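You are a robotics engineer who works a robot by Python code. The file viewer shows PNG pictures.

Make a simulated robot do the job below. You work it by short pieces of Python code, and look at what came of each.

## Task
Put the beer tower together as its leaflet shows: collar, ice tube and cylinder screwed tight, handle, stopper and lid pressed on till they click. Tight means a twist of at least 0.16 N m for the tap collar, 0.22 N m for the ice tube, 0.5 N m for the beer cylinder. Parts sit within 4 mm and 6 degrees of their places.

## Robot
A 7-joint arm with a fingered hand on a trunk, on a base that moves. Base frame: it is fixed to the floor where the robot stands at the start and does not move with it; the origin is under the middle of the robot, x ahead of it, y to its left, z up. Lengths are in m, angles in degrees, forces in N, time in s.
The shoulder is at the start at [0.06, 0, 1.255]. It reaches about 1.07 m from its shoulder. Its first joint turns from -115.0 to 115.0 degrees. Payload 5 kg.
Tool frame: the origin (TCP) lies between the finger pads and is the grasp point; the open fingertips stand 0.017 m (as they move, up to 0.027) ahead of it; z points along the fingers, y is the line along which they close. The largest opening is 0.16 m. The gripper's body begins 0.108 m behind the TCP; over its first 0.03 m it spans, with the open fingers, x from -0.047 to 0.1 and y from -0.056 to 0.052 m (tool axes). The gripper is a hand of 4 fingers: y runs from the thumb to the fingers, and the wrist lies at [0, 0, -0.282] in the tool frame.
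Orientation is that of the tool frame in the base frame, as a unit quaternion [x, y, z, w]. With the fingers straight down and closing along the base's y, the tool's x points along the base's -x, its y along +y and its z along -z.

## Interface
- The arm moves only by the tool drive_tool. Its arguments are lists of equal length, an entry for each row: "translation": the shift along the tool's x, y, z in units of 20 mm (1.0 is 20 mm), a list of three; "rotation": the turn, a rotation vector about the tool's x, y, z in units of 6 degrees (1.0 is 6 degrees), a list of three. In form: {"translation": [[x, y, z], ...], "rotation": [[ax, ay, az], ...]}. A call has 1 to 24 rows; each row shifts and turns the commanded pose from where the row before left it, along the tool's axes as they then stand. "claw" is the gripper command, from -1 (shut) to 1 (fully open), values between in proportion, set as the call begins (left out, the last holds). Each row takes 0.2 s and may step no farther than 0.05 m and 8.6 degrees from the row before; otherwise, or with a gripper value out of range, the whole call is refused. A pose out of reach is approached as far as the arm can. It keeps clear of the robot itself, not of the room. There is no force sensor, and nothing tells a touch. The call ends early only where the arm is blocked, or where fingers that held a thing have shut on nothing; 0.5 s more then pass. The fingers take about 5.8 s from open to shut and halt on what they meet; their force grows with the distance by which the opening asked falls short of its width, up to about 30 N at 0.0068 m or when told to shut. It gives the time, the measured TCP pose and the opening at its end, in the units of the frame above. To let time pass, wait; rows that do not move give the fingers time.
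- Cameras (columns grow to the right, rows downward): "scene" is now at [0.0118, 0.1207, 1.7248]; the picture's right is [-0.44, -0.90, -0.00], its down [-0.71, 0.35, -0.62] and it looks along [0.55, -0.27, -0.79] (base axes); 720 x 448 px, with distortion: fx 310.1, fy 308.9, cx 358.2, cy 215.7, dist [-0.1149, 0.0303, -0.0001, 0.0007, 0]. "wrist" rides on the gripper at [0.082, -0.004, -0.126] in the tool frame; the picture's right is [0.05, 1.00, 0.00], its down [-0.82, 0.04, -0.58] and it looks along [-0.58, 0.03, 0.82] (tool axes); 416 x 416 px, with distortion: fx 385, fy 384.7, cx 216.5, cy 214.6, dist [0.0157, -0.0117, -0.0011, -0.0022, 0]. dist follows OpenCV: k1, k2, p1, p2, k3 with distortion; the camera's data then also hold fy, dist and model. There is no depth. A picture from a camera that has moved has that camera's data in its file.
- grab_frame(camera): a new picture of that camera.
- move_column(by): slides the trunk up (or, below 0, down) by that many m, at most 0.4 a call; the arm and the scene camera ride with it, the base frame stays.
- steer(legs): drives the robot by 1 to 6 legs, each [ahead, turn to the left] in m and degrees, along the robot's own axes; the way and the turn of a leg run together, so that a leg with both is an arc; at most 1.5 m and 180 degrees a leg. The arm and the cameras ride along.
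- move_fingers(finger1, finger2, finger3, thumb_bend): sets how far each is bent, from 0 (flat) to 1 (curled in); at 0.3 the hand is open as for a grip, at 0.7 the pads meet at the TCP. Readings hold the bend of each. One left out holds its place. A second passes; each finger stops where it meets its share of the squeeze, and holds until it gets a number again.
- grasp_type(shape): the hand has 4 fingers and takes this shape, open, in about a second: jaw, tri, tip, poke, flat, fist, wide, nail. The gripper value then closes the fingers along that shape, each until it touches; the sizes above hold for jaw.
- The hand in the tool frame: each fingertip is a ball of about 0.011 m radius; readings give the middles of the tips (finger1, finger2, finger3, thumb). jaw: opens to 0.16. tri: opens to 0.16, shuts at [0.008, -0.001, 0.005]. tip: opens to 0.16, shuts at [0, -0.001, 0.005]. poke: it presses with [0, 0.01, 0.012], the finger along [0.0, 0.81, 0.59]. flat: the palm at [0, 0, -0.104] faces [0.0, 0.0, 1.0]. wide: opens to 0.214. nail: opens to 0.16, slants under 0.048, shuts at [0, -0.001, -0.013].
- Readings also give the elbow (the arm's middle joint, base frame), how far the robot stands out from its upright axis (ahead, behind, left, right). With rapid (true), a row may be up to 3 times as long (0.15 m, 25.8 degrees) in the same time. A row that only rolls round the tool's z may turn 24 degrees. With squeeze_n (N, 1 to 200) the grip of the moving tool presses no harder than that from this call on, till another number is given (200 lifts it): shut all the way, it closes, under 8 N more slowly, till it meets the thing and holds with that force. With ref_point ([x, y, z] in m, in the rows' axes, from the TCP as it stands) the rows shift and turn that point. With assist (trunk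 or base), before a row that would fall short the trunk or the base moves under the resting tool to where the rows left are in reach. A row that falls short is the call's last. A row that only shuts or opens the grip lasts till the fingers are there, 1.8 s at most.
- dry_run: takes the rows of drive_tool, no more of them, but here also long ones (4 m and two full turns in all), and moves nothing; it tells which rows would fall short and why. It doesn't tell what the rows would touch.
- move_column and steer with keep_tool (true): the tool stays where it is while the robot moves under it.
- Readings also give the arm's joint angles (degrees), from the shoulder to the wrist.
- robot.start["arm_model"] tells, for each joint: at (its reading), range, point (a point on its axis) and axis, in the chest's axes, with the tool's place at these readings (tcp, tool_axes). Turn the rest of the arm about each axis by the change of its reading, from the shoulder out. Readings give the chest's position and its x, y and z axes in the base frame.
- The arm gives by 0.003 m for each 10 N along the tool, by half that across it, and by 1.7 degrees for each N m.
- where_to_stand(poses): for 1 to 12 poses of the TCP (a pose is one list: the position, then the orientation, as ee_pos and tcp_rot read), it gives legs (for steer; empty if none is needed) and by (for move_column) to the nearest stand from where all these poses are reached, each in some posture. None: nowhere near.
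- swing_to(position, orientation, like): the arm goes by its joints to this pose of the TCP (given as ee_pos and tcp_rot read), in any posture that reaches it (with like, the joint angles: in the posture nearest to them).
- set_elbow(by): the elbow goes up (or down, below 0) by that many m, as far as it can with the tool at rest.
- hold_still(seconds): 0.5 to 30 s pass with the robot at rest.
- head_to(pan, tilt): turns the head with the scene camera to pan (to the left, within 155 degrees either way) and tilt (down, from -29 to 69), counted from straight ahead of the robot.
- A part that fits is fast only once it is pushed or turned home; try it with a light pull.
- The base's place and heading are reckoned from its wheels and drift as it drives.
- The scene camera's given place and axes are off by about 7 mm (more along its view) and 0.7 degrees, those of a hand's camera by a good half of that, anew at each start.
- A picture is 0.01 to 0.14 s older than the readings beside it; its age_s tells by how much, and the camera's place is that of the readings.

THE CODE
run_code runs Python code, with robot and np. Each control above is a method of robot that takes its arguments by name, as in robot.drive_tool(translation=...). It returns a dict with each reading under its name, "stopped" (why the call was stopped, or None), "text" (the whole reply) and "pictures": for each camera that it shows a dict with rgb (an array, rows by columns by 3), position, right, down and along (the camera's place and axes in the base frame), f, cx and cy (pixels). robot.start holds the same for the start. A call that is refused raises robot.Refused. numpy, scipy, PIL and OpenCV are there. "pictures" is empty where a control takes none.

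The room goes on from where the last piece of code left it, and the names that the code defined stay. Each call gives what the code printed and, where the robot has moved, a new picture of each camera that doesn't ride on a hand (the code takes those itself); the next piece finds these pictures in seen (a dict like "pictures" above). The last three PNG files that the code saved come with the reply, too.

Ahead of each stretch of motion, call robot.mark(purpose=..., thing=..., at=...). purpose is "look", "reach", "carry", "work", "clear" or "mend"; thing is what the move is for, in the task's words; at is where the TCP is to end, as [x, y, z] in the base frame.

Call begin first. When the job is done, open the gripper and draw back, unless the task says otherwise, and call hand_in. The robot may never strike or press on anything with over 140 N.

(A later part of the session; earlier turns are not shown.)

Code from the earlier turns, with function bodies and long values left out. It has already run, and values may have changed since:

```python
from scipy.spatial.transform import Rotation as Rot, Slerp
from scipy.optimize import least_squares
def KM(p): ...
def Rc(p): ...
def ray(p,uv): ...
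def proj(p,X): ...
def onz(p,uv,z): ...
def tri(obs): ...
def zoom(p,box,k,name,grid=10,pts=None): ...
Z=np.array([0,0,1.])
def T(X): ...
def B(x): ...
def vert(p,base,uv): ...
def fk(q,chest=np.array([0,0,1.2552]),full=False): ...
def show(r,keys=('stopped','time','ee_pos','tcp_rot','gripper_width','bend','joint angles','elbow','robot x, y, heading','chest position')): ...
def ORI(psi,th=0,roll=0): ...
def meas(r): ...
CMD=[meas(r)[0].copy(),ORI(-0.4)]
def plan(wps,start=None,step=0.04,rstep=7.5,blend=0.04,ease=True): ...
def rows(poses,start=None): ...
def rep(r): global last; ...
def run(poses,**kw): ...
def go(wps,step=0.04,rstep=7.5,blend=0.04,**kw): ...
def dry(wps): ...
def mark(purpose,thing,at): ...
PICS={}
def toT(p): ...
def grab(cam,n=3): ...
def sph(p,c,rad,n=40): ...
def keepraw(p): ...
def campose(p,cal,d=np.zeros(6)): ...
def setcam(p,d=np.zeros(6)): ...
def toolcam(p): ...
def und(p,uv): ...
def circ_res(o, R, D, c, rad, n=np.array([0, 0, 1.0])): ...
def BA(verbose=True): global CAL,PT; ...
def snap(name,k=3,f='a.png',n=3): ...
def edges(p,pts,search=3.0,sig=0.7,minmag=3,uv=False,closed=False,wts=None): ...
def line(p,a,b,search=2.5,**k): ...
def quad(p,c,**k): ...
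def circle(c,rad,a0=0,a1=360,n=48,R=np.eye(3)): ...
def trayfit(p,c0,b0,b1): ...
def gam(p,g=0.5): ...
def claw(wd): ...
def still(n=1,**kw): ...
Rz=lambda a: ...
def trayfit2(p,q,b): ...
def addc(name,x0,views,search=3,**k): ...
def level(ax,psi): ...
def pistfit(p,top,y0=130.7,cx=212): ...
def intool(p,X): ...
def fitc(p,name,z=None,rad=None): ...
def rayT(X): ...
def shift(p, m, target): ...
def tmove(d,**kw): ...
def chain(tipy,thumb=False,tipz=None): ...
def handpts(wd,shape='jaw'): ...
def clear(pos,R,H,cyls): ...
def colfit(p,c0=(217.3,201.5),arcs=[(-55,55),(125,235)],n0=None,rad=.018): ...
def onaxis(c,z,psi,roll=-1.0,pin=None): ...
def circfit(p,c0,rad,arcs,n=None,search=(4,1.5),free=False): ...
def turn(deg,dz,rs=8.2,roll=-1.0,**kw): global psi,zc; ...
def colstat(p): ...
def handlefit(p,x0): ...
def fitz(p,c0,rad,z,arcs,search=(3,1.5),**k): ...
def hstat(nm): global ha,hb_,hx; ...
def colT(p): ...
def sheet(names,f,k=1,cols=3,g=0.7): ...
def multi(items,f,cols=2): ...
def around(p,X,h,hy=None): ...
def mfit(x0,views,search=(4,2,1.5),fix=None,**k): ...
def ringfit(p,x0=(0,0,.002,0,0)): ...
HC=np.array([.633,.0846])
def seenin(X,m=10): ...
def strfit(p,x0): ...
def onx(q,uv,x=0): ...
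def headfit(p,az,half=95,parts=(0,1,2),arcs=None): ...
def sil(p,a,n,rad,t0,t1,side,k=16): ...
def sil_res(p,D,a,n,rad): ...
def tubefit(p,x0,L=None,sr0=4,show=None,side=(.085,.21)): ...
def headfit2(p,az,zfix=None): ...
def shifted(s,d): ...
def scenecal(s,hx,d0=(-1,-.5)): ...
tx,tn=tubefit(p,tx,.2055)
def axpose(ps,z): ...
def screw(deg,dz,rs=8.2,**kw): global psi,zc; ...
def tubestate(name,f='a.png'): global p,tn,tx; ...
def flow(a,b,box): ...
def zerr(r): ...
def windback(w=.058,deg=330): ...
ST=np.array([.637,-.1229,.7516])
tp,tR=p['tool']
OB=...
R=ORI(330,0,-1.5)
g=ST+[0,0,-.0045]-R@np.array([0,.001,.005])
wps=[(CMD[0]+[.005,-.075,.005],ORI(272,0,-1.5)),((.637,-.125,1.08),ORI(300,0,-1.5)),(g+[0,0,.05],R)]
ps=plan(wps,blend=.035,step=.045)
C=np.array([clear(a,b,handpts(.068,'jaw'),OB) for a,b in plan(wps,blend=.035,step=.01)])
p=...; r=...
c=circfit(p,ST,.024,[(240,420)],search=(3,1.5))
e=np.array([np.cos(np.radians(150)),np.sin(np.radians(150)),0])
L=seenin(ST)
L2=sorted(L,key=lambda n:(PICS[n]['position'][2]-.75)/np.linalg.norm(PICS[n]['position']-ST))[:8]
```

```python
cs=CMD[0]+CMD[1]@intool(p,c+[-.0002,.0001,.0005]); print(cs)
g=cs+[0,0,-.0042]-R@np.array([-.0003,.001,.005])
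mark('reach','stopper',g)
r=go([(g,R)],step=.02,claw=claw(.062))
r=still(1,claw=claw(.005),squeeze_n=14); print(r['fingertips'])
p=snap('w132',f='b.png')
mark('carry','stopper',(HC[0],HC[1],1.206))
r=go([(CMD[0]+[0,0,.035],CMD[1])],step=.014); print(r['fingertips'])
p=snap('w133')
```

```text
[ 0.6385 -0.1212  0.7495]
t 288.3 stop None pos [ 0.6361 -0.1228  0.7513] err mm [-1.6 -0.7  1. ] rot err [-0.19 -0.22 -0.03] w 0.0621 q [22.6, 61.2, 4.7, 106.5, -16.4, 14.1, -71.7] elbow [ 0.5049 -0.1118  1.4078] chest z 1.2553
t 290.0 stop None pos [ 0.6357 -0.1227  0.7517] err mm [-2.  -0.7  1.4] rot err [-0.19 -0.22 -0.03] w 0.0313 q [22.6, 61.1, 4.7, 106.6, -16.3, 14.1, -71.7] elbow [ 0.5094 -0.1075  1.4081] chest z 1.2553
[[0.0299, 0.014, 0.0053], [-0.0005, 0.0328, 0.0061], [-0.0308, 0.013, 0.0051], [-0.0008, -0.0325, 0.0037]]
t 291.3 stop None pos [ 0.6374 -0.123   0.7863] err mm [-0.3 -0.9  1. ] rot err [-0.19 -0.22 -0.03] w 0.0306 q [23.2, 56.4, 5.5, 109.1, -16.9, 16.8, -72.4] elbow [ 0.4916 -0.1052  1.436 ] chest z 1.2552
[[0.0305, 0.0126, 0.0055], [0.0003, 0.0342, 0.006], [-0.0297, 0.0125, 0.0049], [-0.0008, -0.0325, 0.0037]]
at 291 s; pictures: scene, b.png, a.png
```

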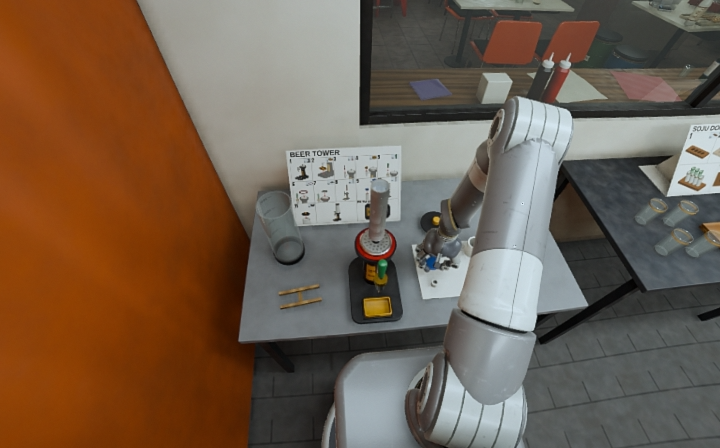

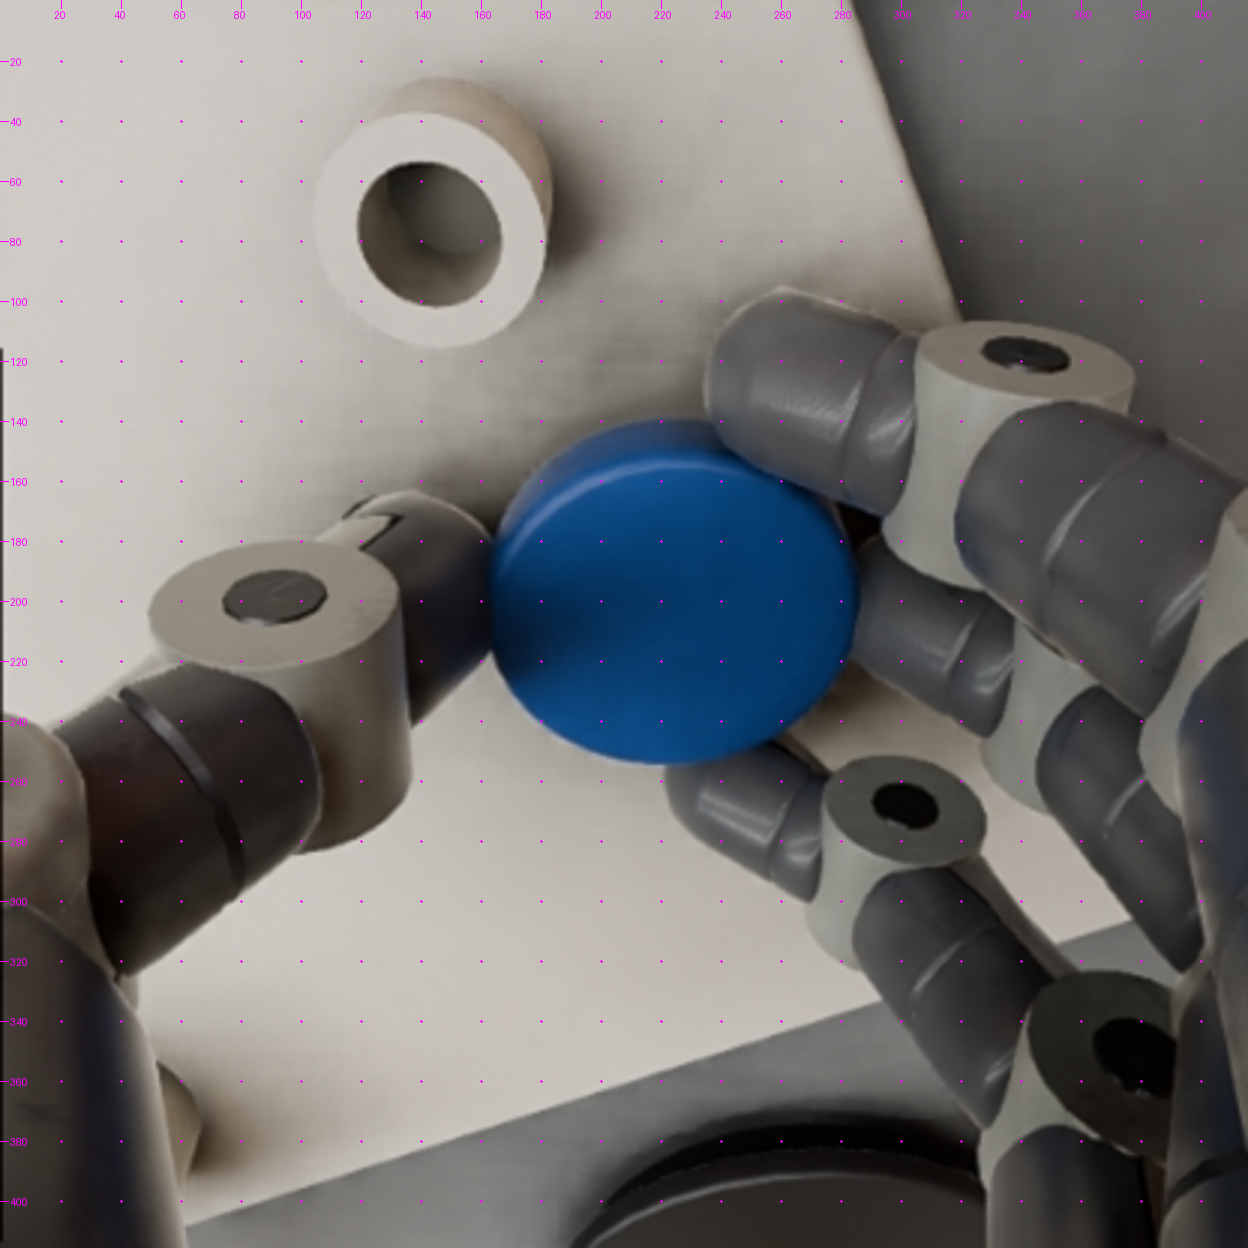

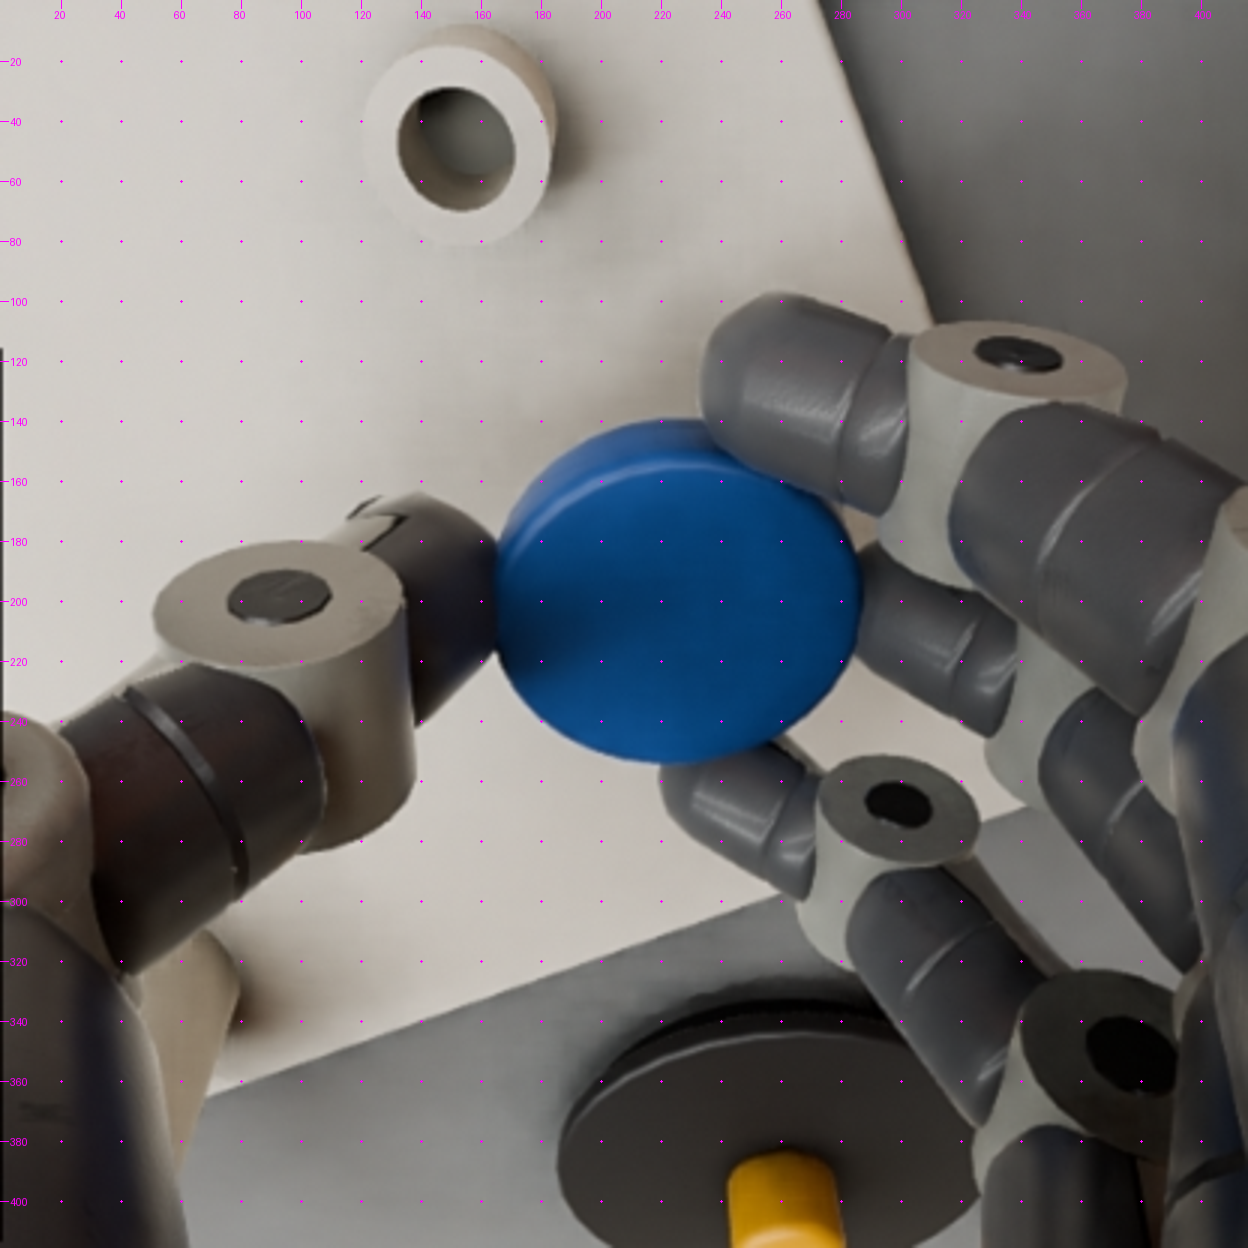

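```python
pn=PICS['w132']['tool'][1].T@np.array([0,0,-1.]); print(pn)
def stopfit(p,x0):
    q=toolcam(p); return circfit(q,x0,.024,[(85,150),(165,280)],n=pn,search=(4,1.5))
px=stopfit(PICS['w132'],[0,.002,.0005]); px=stopfit(p,px)
R=level(pn,385); pb=px+.022*pn
wps=[((.638,-.10,1.17),level(pn,362)),((.635,.02,1.27),level(pn,380)),(np.r_[HC,1.24]-R@pb,R),(np.r_[HC,1.21]-R@pb,R)]
C=np.array([clear(a,b,np.vstack([handpts(.05,'jaw'),np.c_[circle([0,0,.022],.024),np.zeros(48)]]),OB) for a,b in plan(wps,blend=.08,step=.01)]); print(C.min(0),C.argmin(0),len(C))
r=go(wps,blend=.08,step=.042); print(r['fingertips'])
p=snap('w134'); px=stopfit(p,px)
```

```text
[ 0.0042 -0.0263  0.9996]
circ [-0.003   0.0022  0.003 ] n 29 med 0.14
circ [-0.0028  0.0028  0.0029] n 29 med 0.18
[0.07   0.0556 0.0156 0.1357 0.1151 0.0262] [12 11 64 22  0  0] 65
t 295.1 stop None pos [0.631  0.0819 1.2341] err mm [-0.6  1.  -0.8] rot err [-0.28  0.01 -0.11] w 0.0289 q [25.3, 7.6, 34.5, 106.9, -25.7, 79.3, -127.5] elbow [0.2591 0.0099 1.6352] chest z 1.2553
[[0.0298, 0.0132, 0.0051], [0.0003, 0.0342, 0.006], [-0.0294, 0.0121, 0.0061], [0.0005, -0.0306, 0.004]]
circ [-0.0039  0.0026  0.0044] n 29 med 0.18
at 295 s; pictures: scene, a.png
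```

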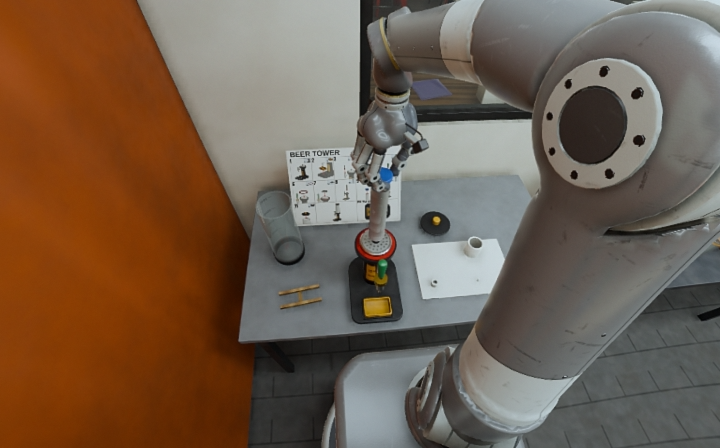

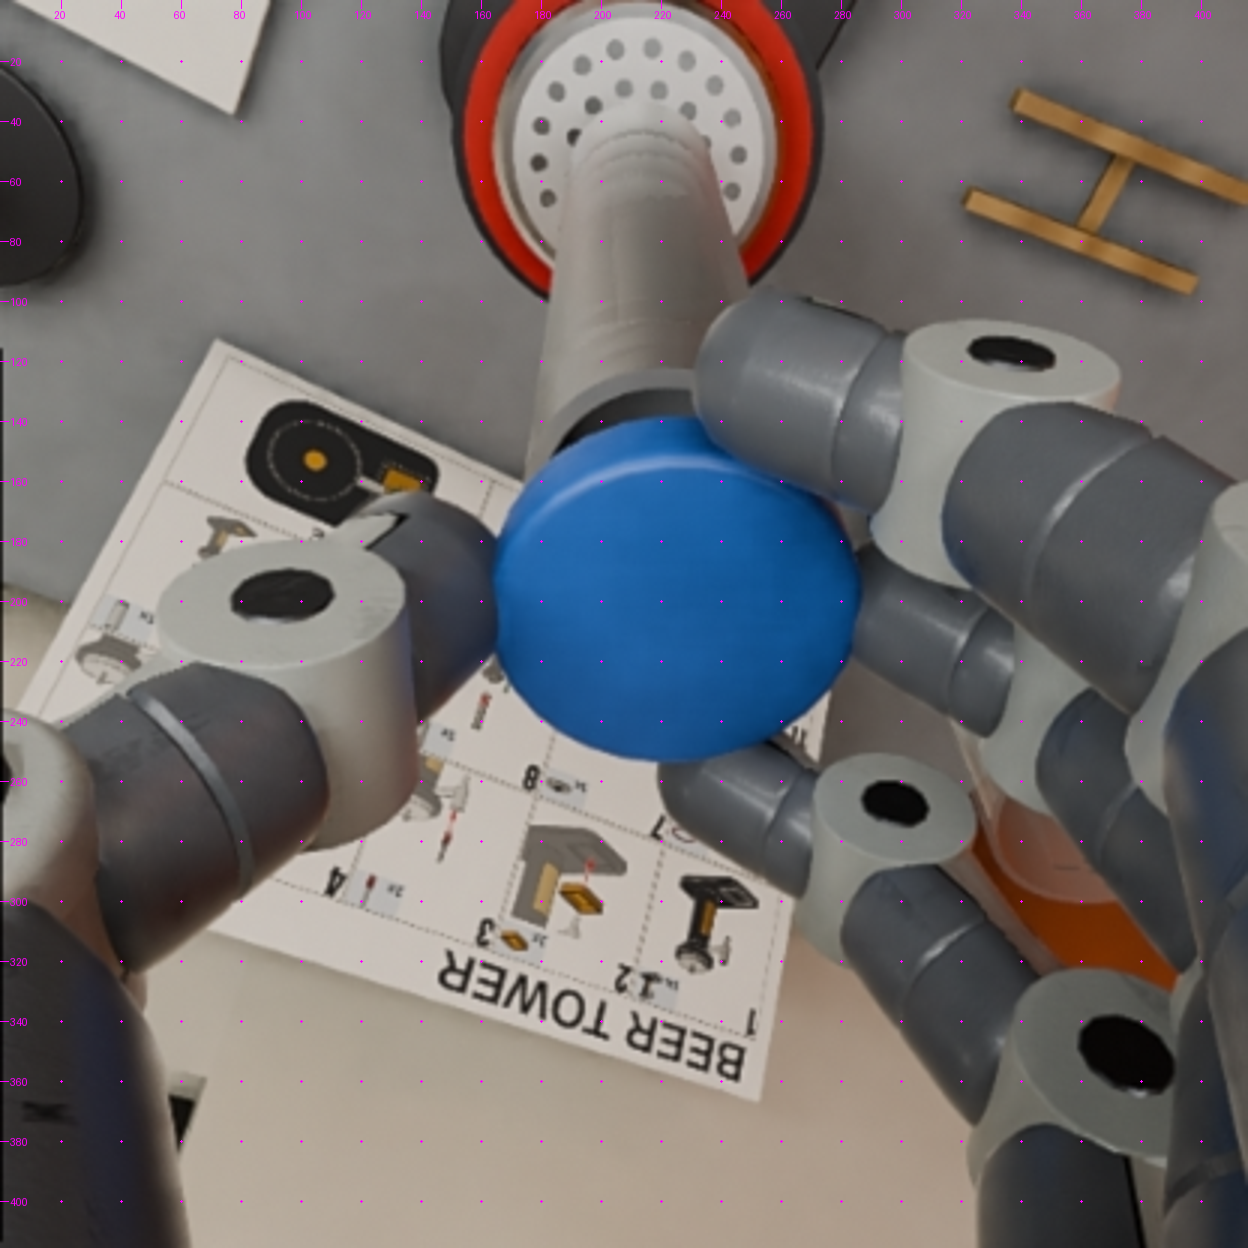

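```python
def stopfit(p,x0,xfix=-.0008,R0=None):
    q=toolcam(p); x=np.r_[x0[:3],.0235]; Rr=Rot.align_vectors([pn],[Z])[0].as_matrix()
    for sr in(4,1.5):
        e=np.vstack([edges(q,circle(x,x[3],a,b,int((b-a)/5),Rr),sr) for a,b in[(85,280)]]); D=und(q,e)
        so=least_squares(lambda y:np.r_[circ_res(q['position'],Rc(q),D,y[:3],y[3],pn),(y[0]-xfix)*1e5 if R0 is None else (y[3]-R0)*1e5],x,x_scale=1e-3,loss='soft_l1',f_scale=.4); x=so.x
    print('stopper',x,np.median(np.abs(so.fun)).round(2)); return x[:3]
for n in('w132','w133','w134'): px=stopfit(PICS[n],[-.0008,.0026,-.0005])
for n in('w131','w132'):
    q=PICS[n]; a=circfit(q,[.5833,-.1242,.7499],.0075,[(0,360)],search=(6,2,1.5)); 
    for rr in(.0235,.024): print(n,rr,circfit(q,ST+a-[.5833,-.1242,.7499],rr,[(240,420)],search=(4,1.5))-a+[.5833,-.1242,.7499])
def mouthfit(p,az):
    h=headfit2(p,az); x=h+[0,0,.2342]
    for sr in(2.5,1.5):
        E=[(rad,und(p,edges(p,circle(x,rad,az-a,az+b,16),sr,minmag=2))) for rad,a,b in((.022,8,70),(.019,8,55))]
        DS=und(p,np.vstack([edges(p,sil(p,x,Z,.022,-.2,-.005,sd),sr,minmag=2) if k else edges(p,sil(p,x,Z,.022,-.2,-.1,sd),sr,minmag=2) for sd,k in((1,1),(-1,0))]))
        so=least_squares(lambda y:np.concatenate([circ_res(p['position'],Rc(p),D,y,rad) for rad,D in E]+[sil_res(p,DS,y,Z,.022),(y-h-[0,0,.2342])/.0005]),x,x_scale=1e-3,loss='cauchy',f_scale=.5); x=so.x
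    print('mouth',x,x-h,np.median(np.abs(so.fun)).round(2)); return x
m=mouthfit(p,205); tp,tR=p['tool']; pw=tp+tR@px; print(pw-m,tR@pn,tp-CMD[0])
zoom(p,(150,100,300,260),7,'a.png',20,np.vstack([circle(m,.022,n=24),circle(m,.019,n=24),circle(pw,.0235,n=24),circle(pw-[0,0,.01],.0235,n=24),circle(pw-[0,0,.024],.018,n=24)]))
```

```text
stopper [-0.0008  0.002  -0.0003  0.0233] 0.15
stopper [-0.0008  0.0025 -0.0001  0.0234] 0.17
stopper [-0.0008  0.0023 -0.0001  0.0231] 0.23
circ [ 0.5846 -0.1266  0.7479] n 60 med 0.04
circ [ 0.6373 -0.1249  0.7537] n 30 med 0.06
w131 0.0235 [ 0.636  -0.1225  0.7557]
circ [ 0.6389 -0.1255  0.75  ] n 30 med 0.06
w131 0.024 [ 0.6376 -0.1231  0.752 ]
circ [ 0.5841 -0.1241  0.7488] n 60 med 0.04
circ [ 0.6386 -0.1226  0.752 ] n 30 med 0.11
w132 0.0235 [ 0.6378 -0.1228  0.7532]
circ [ 0.6402 -0.1232  0.7496] n 30 med 0.09
w132 0.024 [ 0.6394 -0.1234  0.7507]
head [0.6336 0.0864 0.9597] 0.14 100
mouth [0.6336 0.0862 1.1954] [ 0.     -0.0002  0.2357] 0.11
[-0.0029 -0.0014  0.0391] [-0.0019 -0.0028 -1.    ] [-0.0006  0.0015 -0.0005]
at 295 s; pictures: a.png
```

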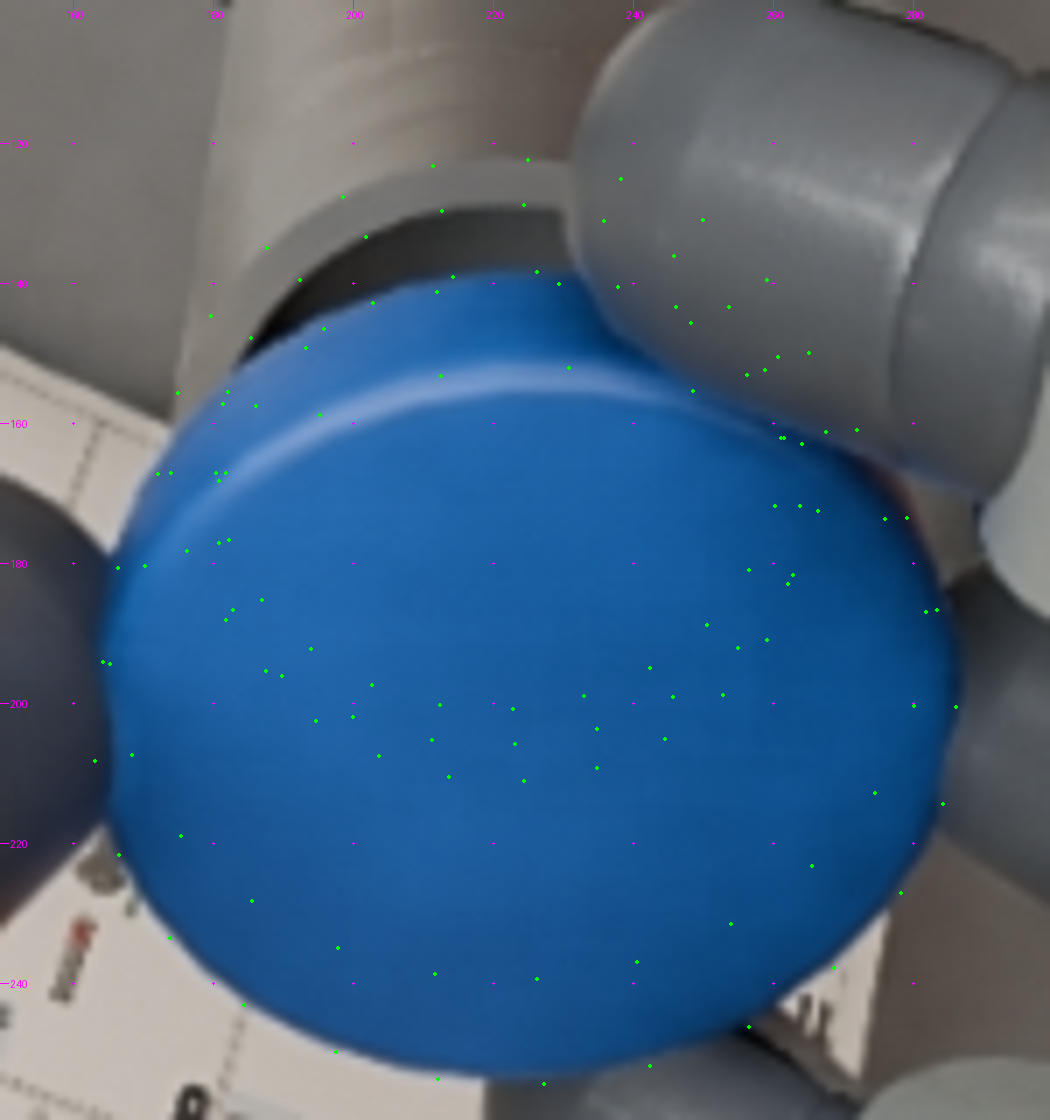

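```python
def stopstate(name,f='a.png'):
    global p,px,gap
    p=snap(name,f=f); px=stopfit(p,px); h=headfit2(p,205); tp,tR=p['tool']; pw=tp+tR@px; gap=pw-h-[0,0,.2345]
    print('stopper-mouth',gap.round(4),'z',pw[2].round(4),'pic err',((tp-CMD[0])*1e3).round(1))
d=m-pw; a=CMD[0]+[d[0],d[1],-.010]
r=go([(a,CMD[1]),(a+[0,0,-.012],CMD[1])],step=.005,blend=.001)
stopstate('w135','b.png')
if gap[2]<.0195:
    r=go([(CMD[0]+[0,0,-.007],CMD[1])],step=.004); print(r['fingertips'])
    stopstate('w136')
```

```text
t 296.6 stop None pos [0.6343 0.0838 1.2134] err mm [-0.2  1.6  0.5] rot err [-0.23 -0.09 -0.11] w 0.0282 q [24.6, 9.4, 34.4, 108.3, -25.6, 75.7, -125.2] elbow [0.2698 0.006  1.6331] chest z 1.2553
stopper [-0.0008  0.0023  0.0003  0.0233] 0.2
head [0.6332 0.0848 0.9598] 0.14 95
stopper-mouth [0.0009 0.0008 0.019 ] z 1.2133 pic err [-0.1  0.9  0.7]
t 297.5 stop None pos [0.6338 0.0844 1.2052] err mm [-0.7  2.2 -0.7] rot err [ 0.03 -0.1  -0.12] w 0.0283 q [24.6, 9.8, 34.3, 108.9, -25.3, 74.5, -124.7] elbow [0.2765 0.0091 1.6299] chest z 1.2553
[[0.0298, 0.0132, 0.0051], [0.0003, 0.0342, 0.006], [-0.0294, 0.0121, 0.0061], [-0.0002, -0.0327, 0.0042]]
stopper [-0.0008  0.0024  0.0003  0.0233] 0.11
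head [0.6335 0.0851 0.9605] 0.13 97
stopper-mouth [-0.0001 -0.0001  0.0119] z 1.2069 pic err [-0.7  0.2  1.2]
at 297 s; pictures: scene, b.png, a.png
```

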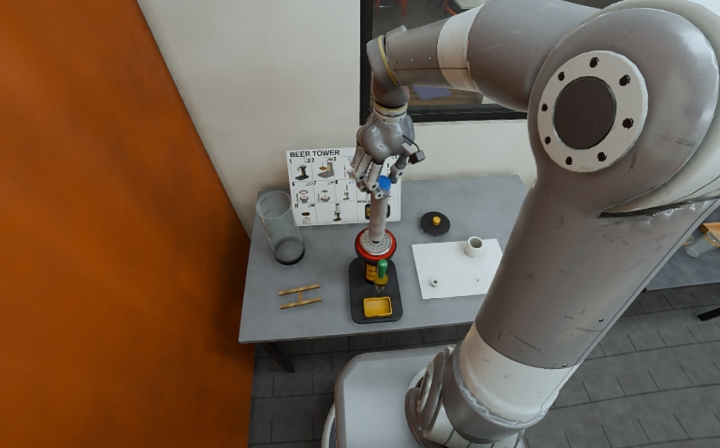

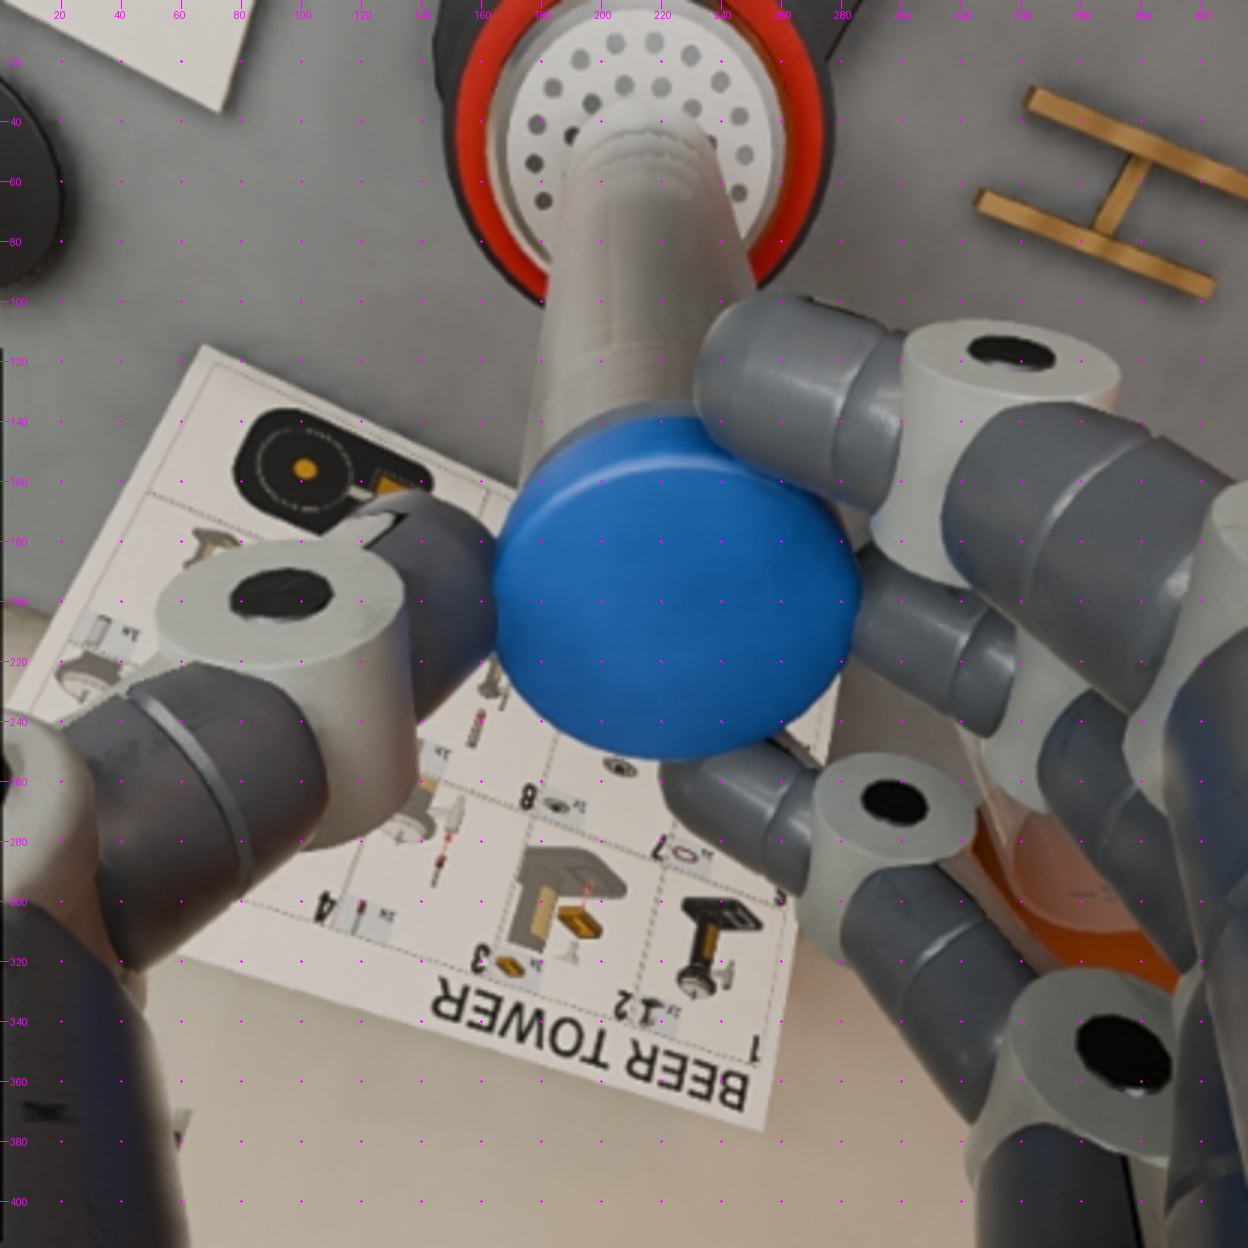

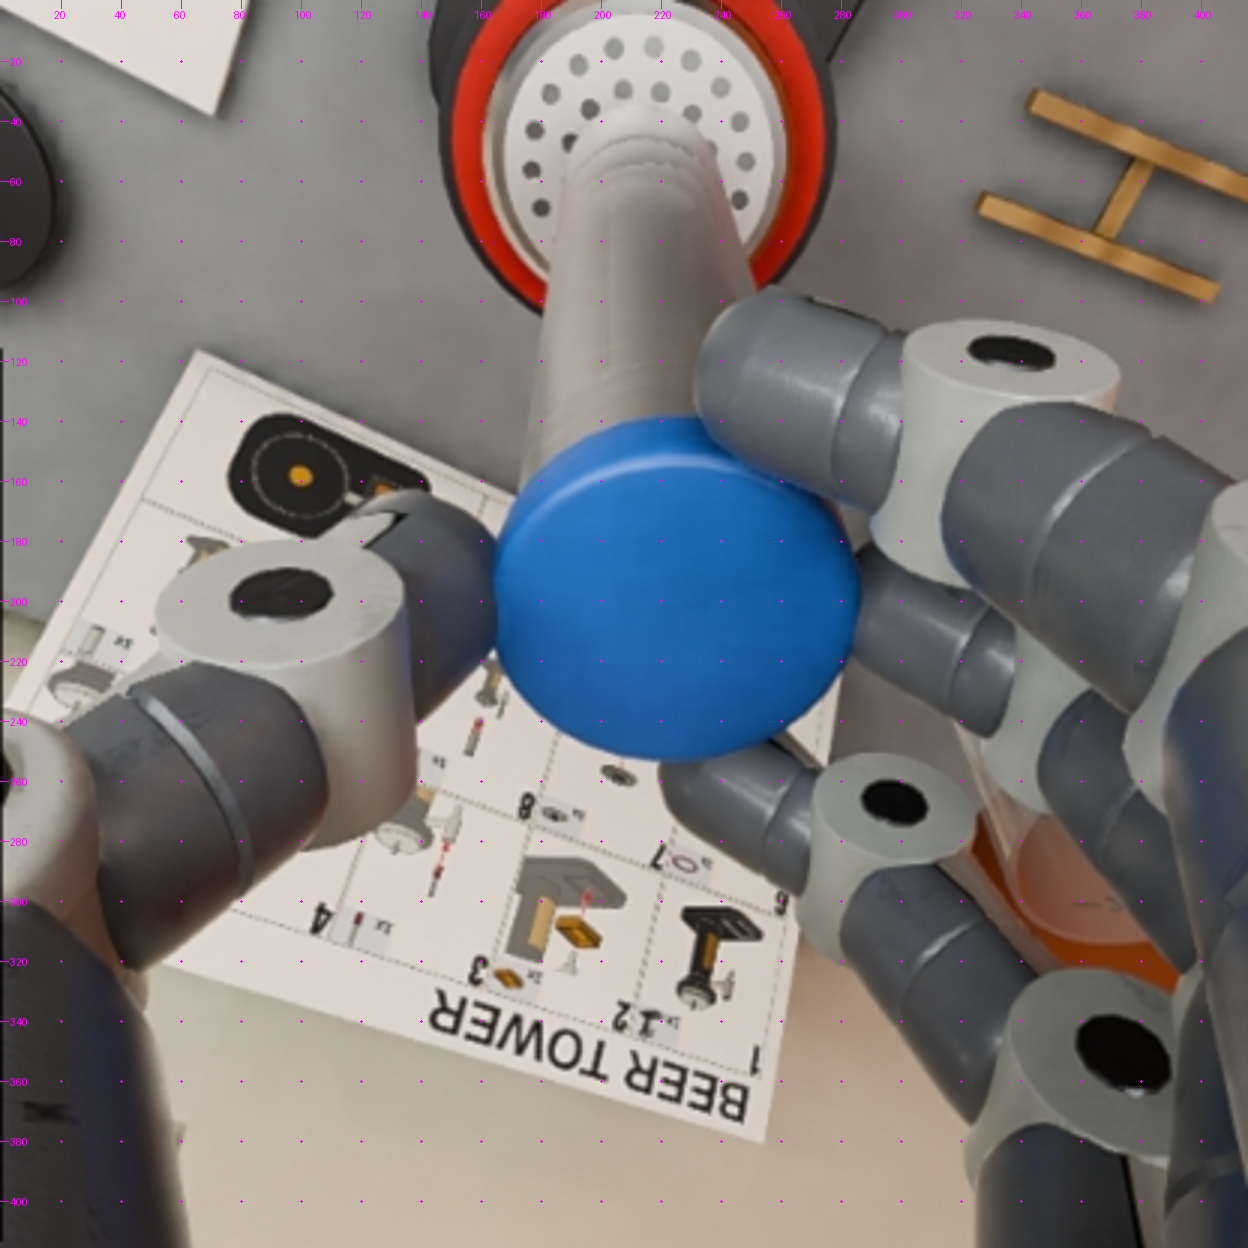

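```python
zs0=CMD[0][2]
mark('work','stopper',CMD[0]-[0,0,.002])
for i,dz in enumerate((.006,.004,.004)):
    r=go([(CMD[0]+[0,0,-dz],CMD[1])],step=.002,squeeze_n=28); print(r['fingertips'])
    stopstate('w%d'%(137+i))
    if px[2]<-.003 or r['stopped']: break
```

```text
t 298.6 stop None pos [0.6341 0.0833 1.205 ] err mm [-0.4  1.1  5.1] rot err [-0.03 -0.25 -0.12] w 0.0284 q [24.6, 9.9, 34.3, 109.1, -25.2, 74.0, -124.6] elbow [0.275  0.0041 1.6322] chest z 1.2555
[[0.0306, 0.0111, 0.0051], [0.0002, 0.0325, 0.0065], [-0.0299, 0.0107, 0.0045], [0.0001, -0.0303, 0.0036]]
stopper [-0.0008  0.0029 -0.001   0.0232] 0.24
head [0.6328 0.0847 0.9615] 0.11 93
stopper-mouth [0.0002 0.0006 0.0117] z 1.2076 pic err [-1.   0.2  6.7]
t 299.3 stop None pos [0.6342 0.0821 1.2044] err mm [-0.3 -0.1  8.5] rot err [ 0.02 -0.36 -0.  ] w 0.0289 q [24.6, 10.0, 34.2, 109.1, -25.2, 73.8, -124.5] elbow [0.275  0.0041 1.6322] chest z 1.2555
[[0.0306, 0.0111, 0.0051], [0.0001, 0.0337, 0.0057], [-0.0299, 0.0107, 0.0045], [-0.0003, -0.03, 0.0026]]
stopper [-0.0008  0.0032 -0.0015  0.0233] 0.24
head [0.6334 0.0854 0.9599] 0.11 93
stopper-mouth [0.0009 0.0005 0.0118] z 1.2061 pic err [0.5 0.5 8.7]
t 300.1 stop None pos [0.6345 0.0829 1.2045] err mm [ 0.   0.7 12.6] rot err [-0.03 -0.51 -0.01] w 0.0302 q [24.5, 10.1, 34.2, 109.2, -25.2, 73.3, -124.2] elbow [0.2799 0.0055 1.6306] chest z 1.2548
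[[0.0302, 0.0109, 0.0035], [0.0005, 0.0343, 0.0047], [-0.0307, 0.0097, 0.0048], [-0.0003, -0.03, 0.0026]]
stopper [-0.0008  0.0036 -0.0021  0.0235] 0.21
head [0.6335 0.0849 0.9595] 0.13 91
stopper-mouth [0.0001 0.0001 0.0111] z 1.2051 pic err [ 0.  -0.8 11.1]
at 300 s; pictures: scene, a.png
```

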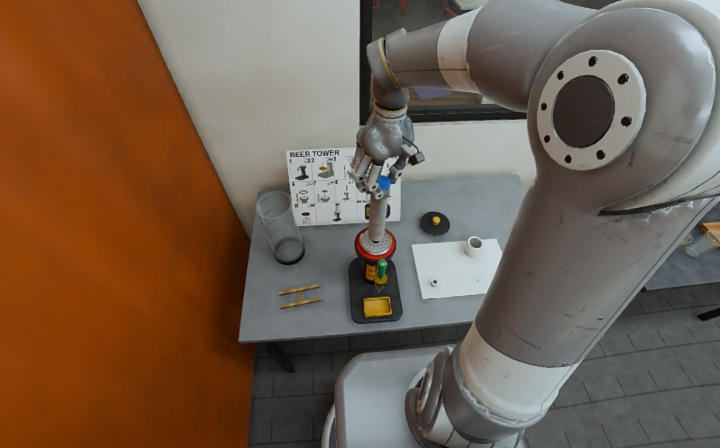

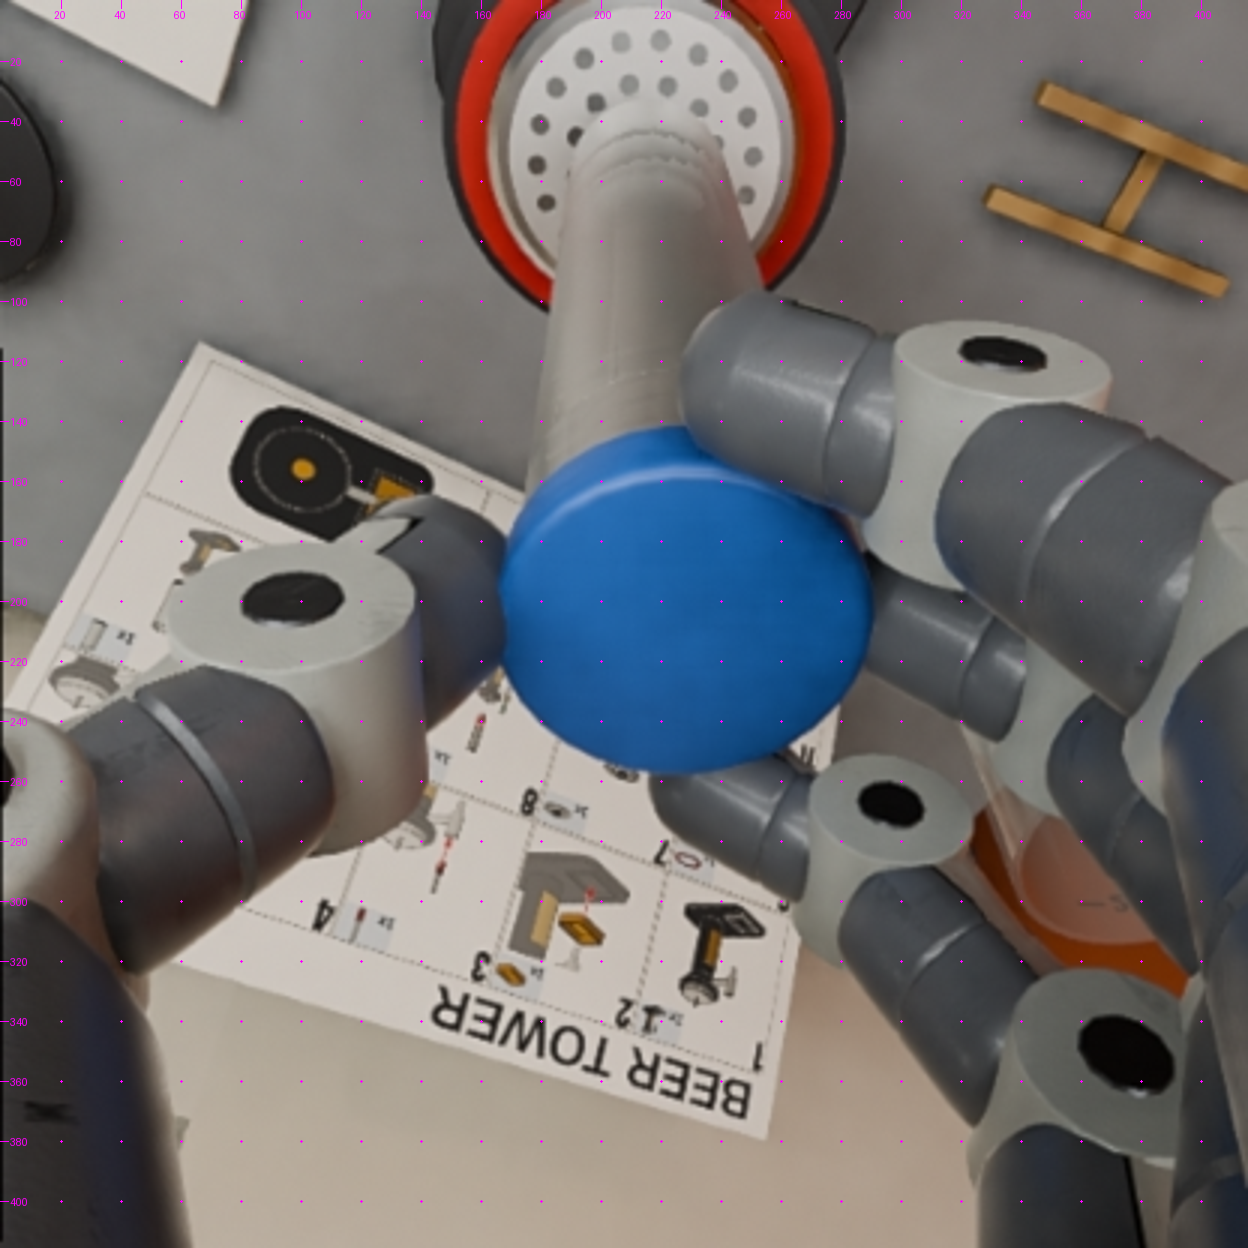

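```python
r=go([(CMD[0]+[0,0,-.002],CMD[1])],step=.002); stopstate('w140')
z_=lambda z: (np.r_[CMD[0][:2],z],CMD[1])
r=go([z_(zs0-.0015)],step=.006); stopstate('w141')
r=go([z_(zs0+.0015)],step=.0015); stopstate('w142')
multi([(PICS[n],(165,100,245,170),10,None) for n in('w136','w140','w141','w142')],'b.png',2)
```

```text
t 300.4 stop None pos [0.6345 0.0828 1.2043] err mm [ 0.1  0.6 14.4] rot err [-0.03 -0.51  0.11] w 0.0304 q [24.5, 10.1, 34.2, 109.3, -25.2, 73.3, -124.3] elbow [0.2799 0.0055 1.6306] chest z 1.2547
stopper [-0.0008  0.0037 -0.0022  0.0235] 0.18
head [0.6336 0.0849 0.9594] 0.11 92
stopper-mouth [0.0001 0.0001 0.0112] z 1.2051 pic err [ 0.  -0.9 12.9]
t 301.2 stop None pos [0.6345 0.0836 1.2048] err mm [0.  1.4 0.4] rot err [ 0.13 -0.05 -0.  ] w 0.0302 q [24.6, 9.8, 34.1, 109.1, -25.2, 74.1, -124.8] elbow [0.2734 0.0061 1.6293] chest z 1.2543
stopper [-0.0008  0.0037 -0.0017  0.0232] 0.25
head [0.6334 0.0852 0.9611] 0.12 96
stopper-mouth [0.0007 0.0005 0.0119] z 1.2074 pic err [ 0.4 -0.1  1.3]
t 301.8 stop None pos [0.6346 0.0835 1.2052] err mm [ 0.1  1.3 -2.2] rot err [0.03 0.15 0.  ] w 0.0298 q [24.5, 9.8, 34.1, 109.0, -25.2, 74.4, -125.0] elbow [0.2754 0.0046 1.632 ] chest z 1.2546
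stopper [-0.0008  0.0037 -0.0013  0.0231] 0.28
head [0.6336 0.0848 0.9598] 0.1 96
stopper-mouth [0.0008 0.0007 0.0119] z 1.2062 pic err [ 0.7 -0.4 -2.6]
at 302 s; pictures: scene, a.png, b.png
```

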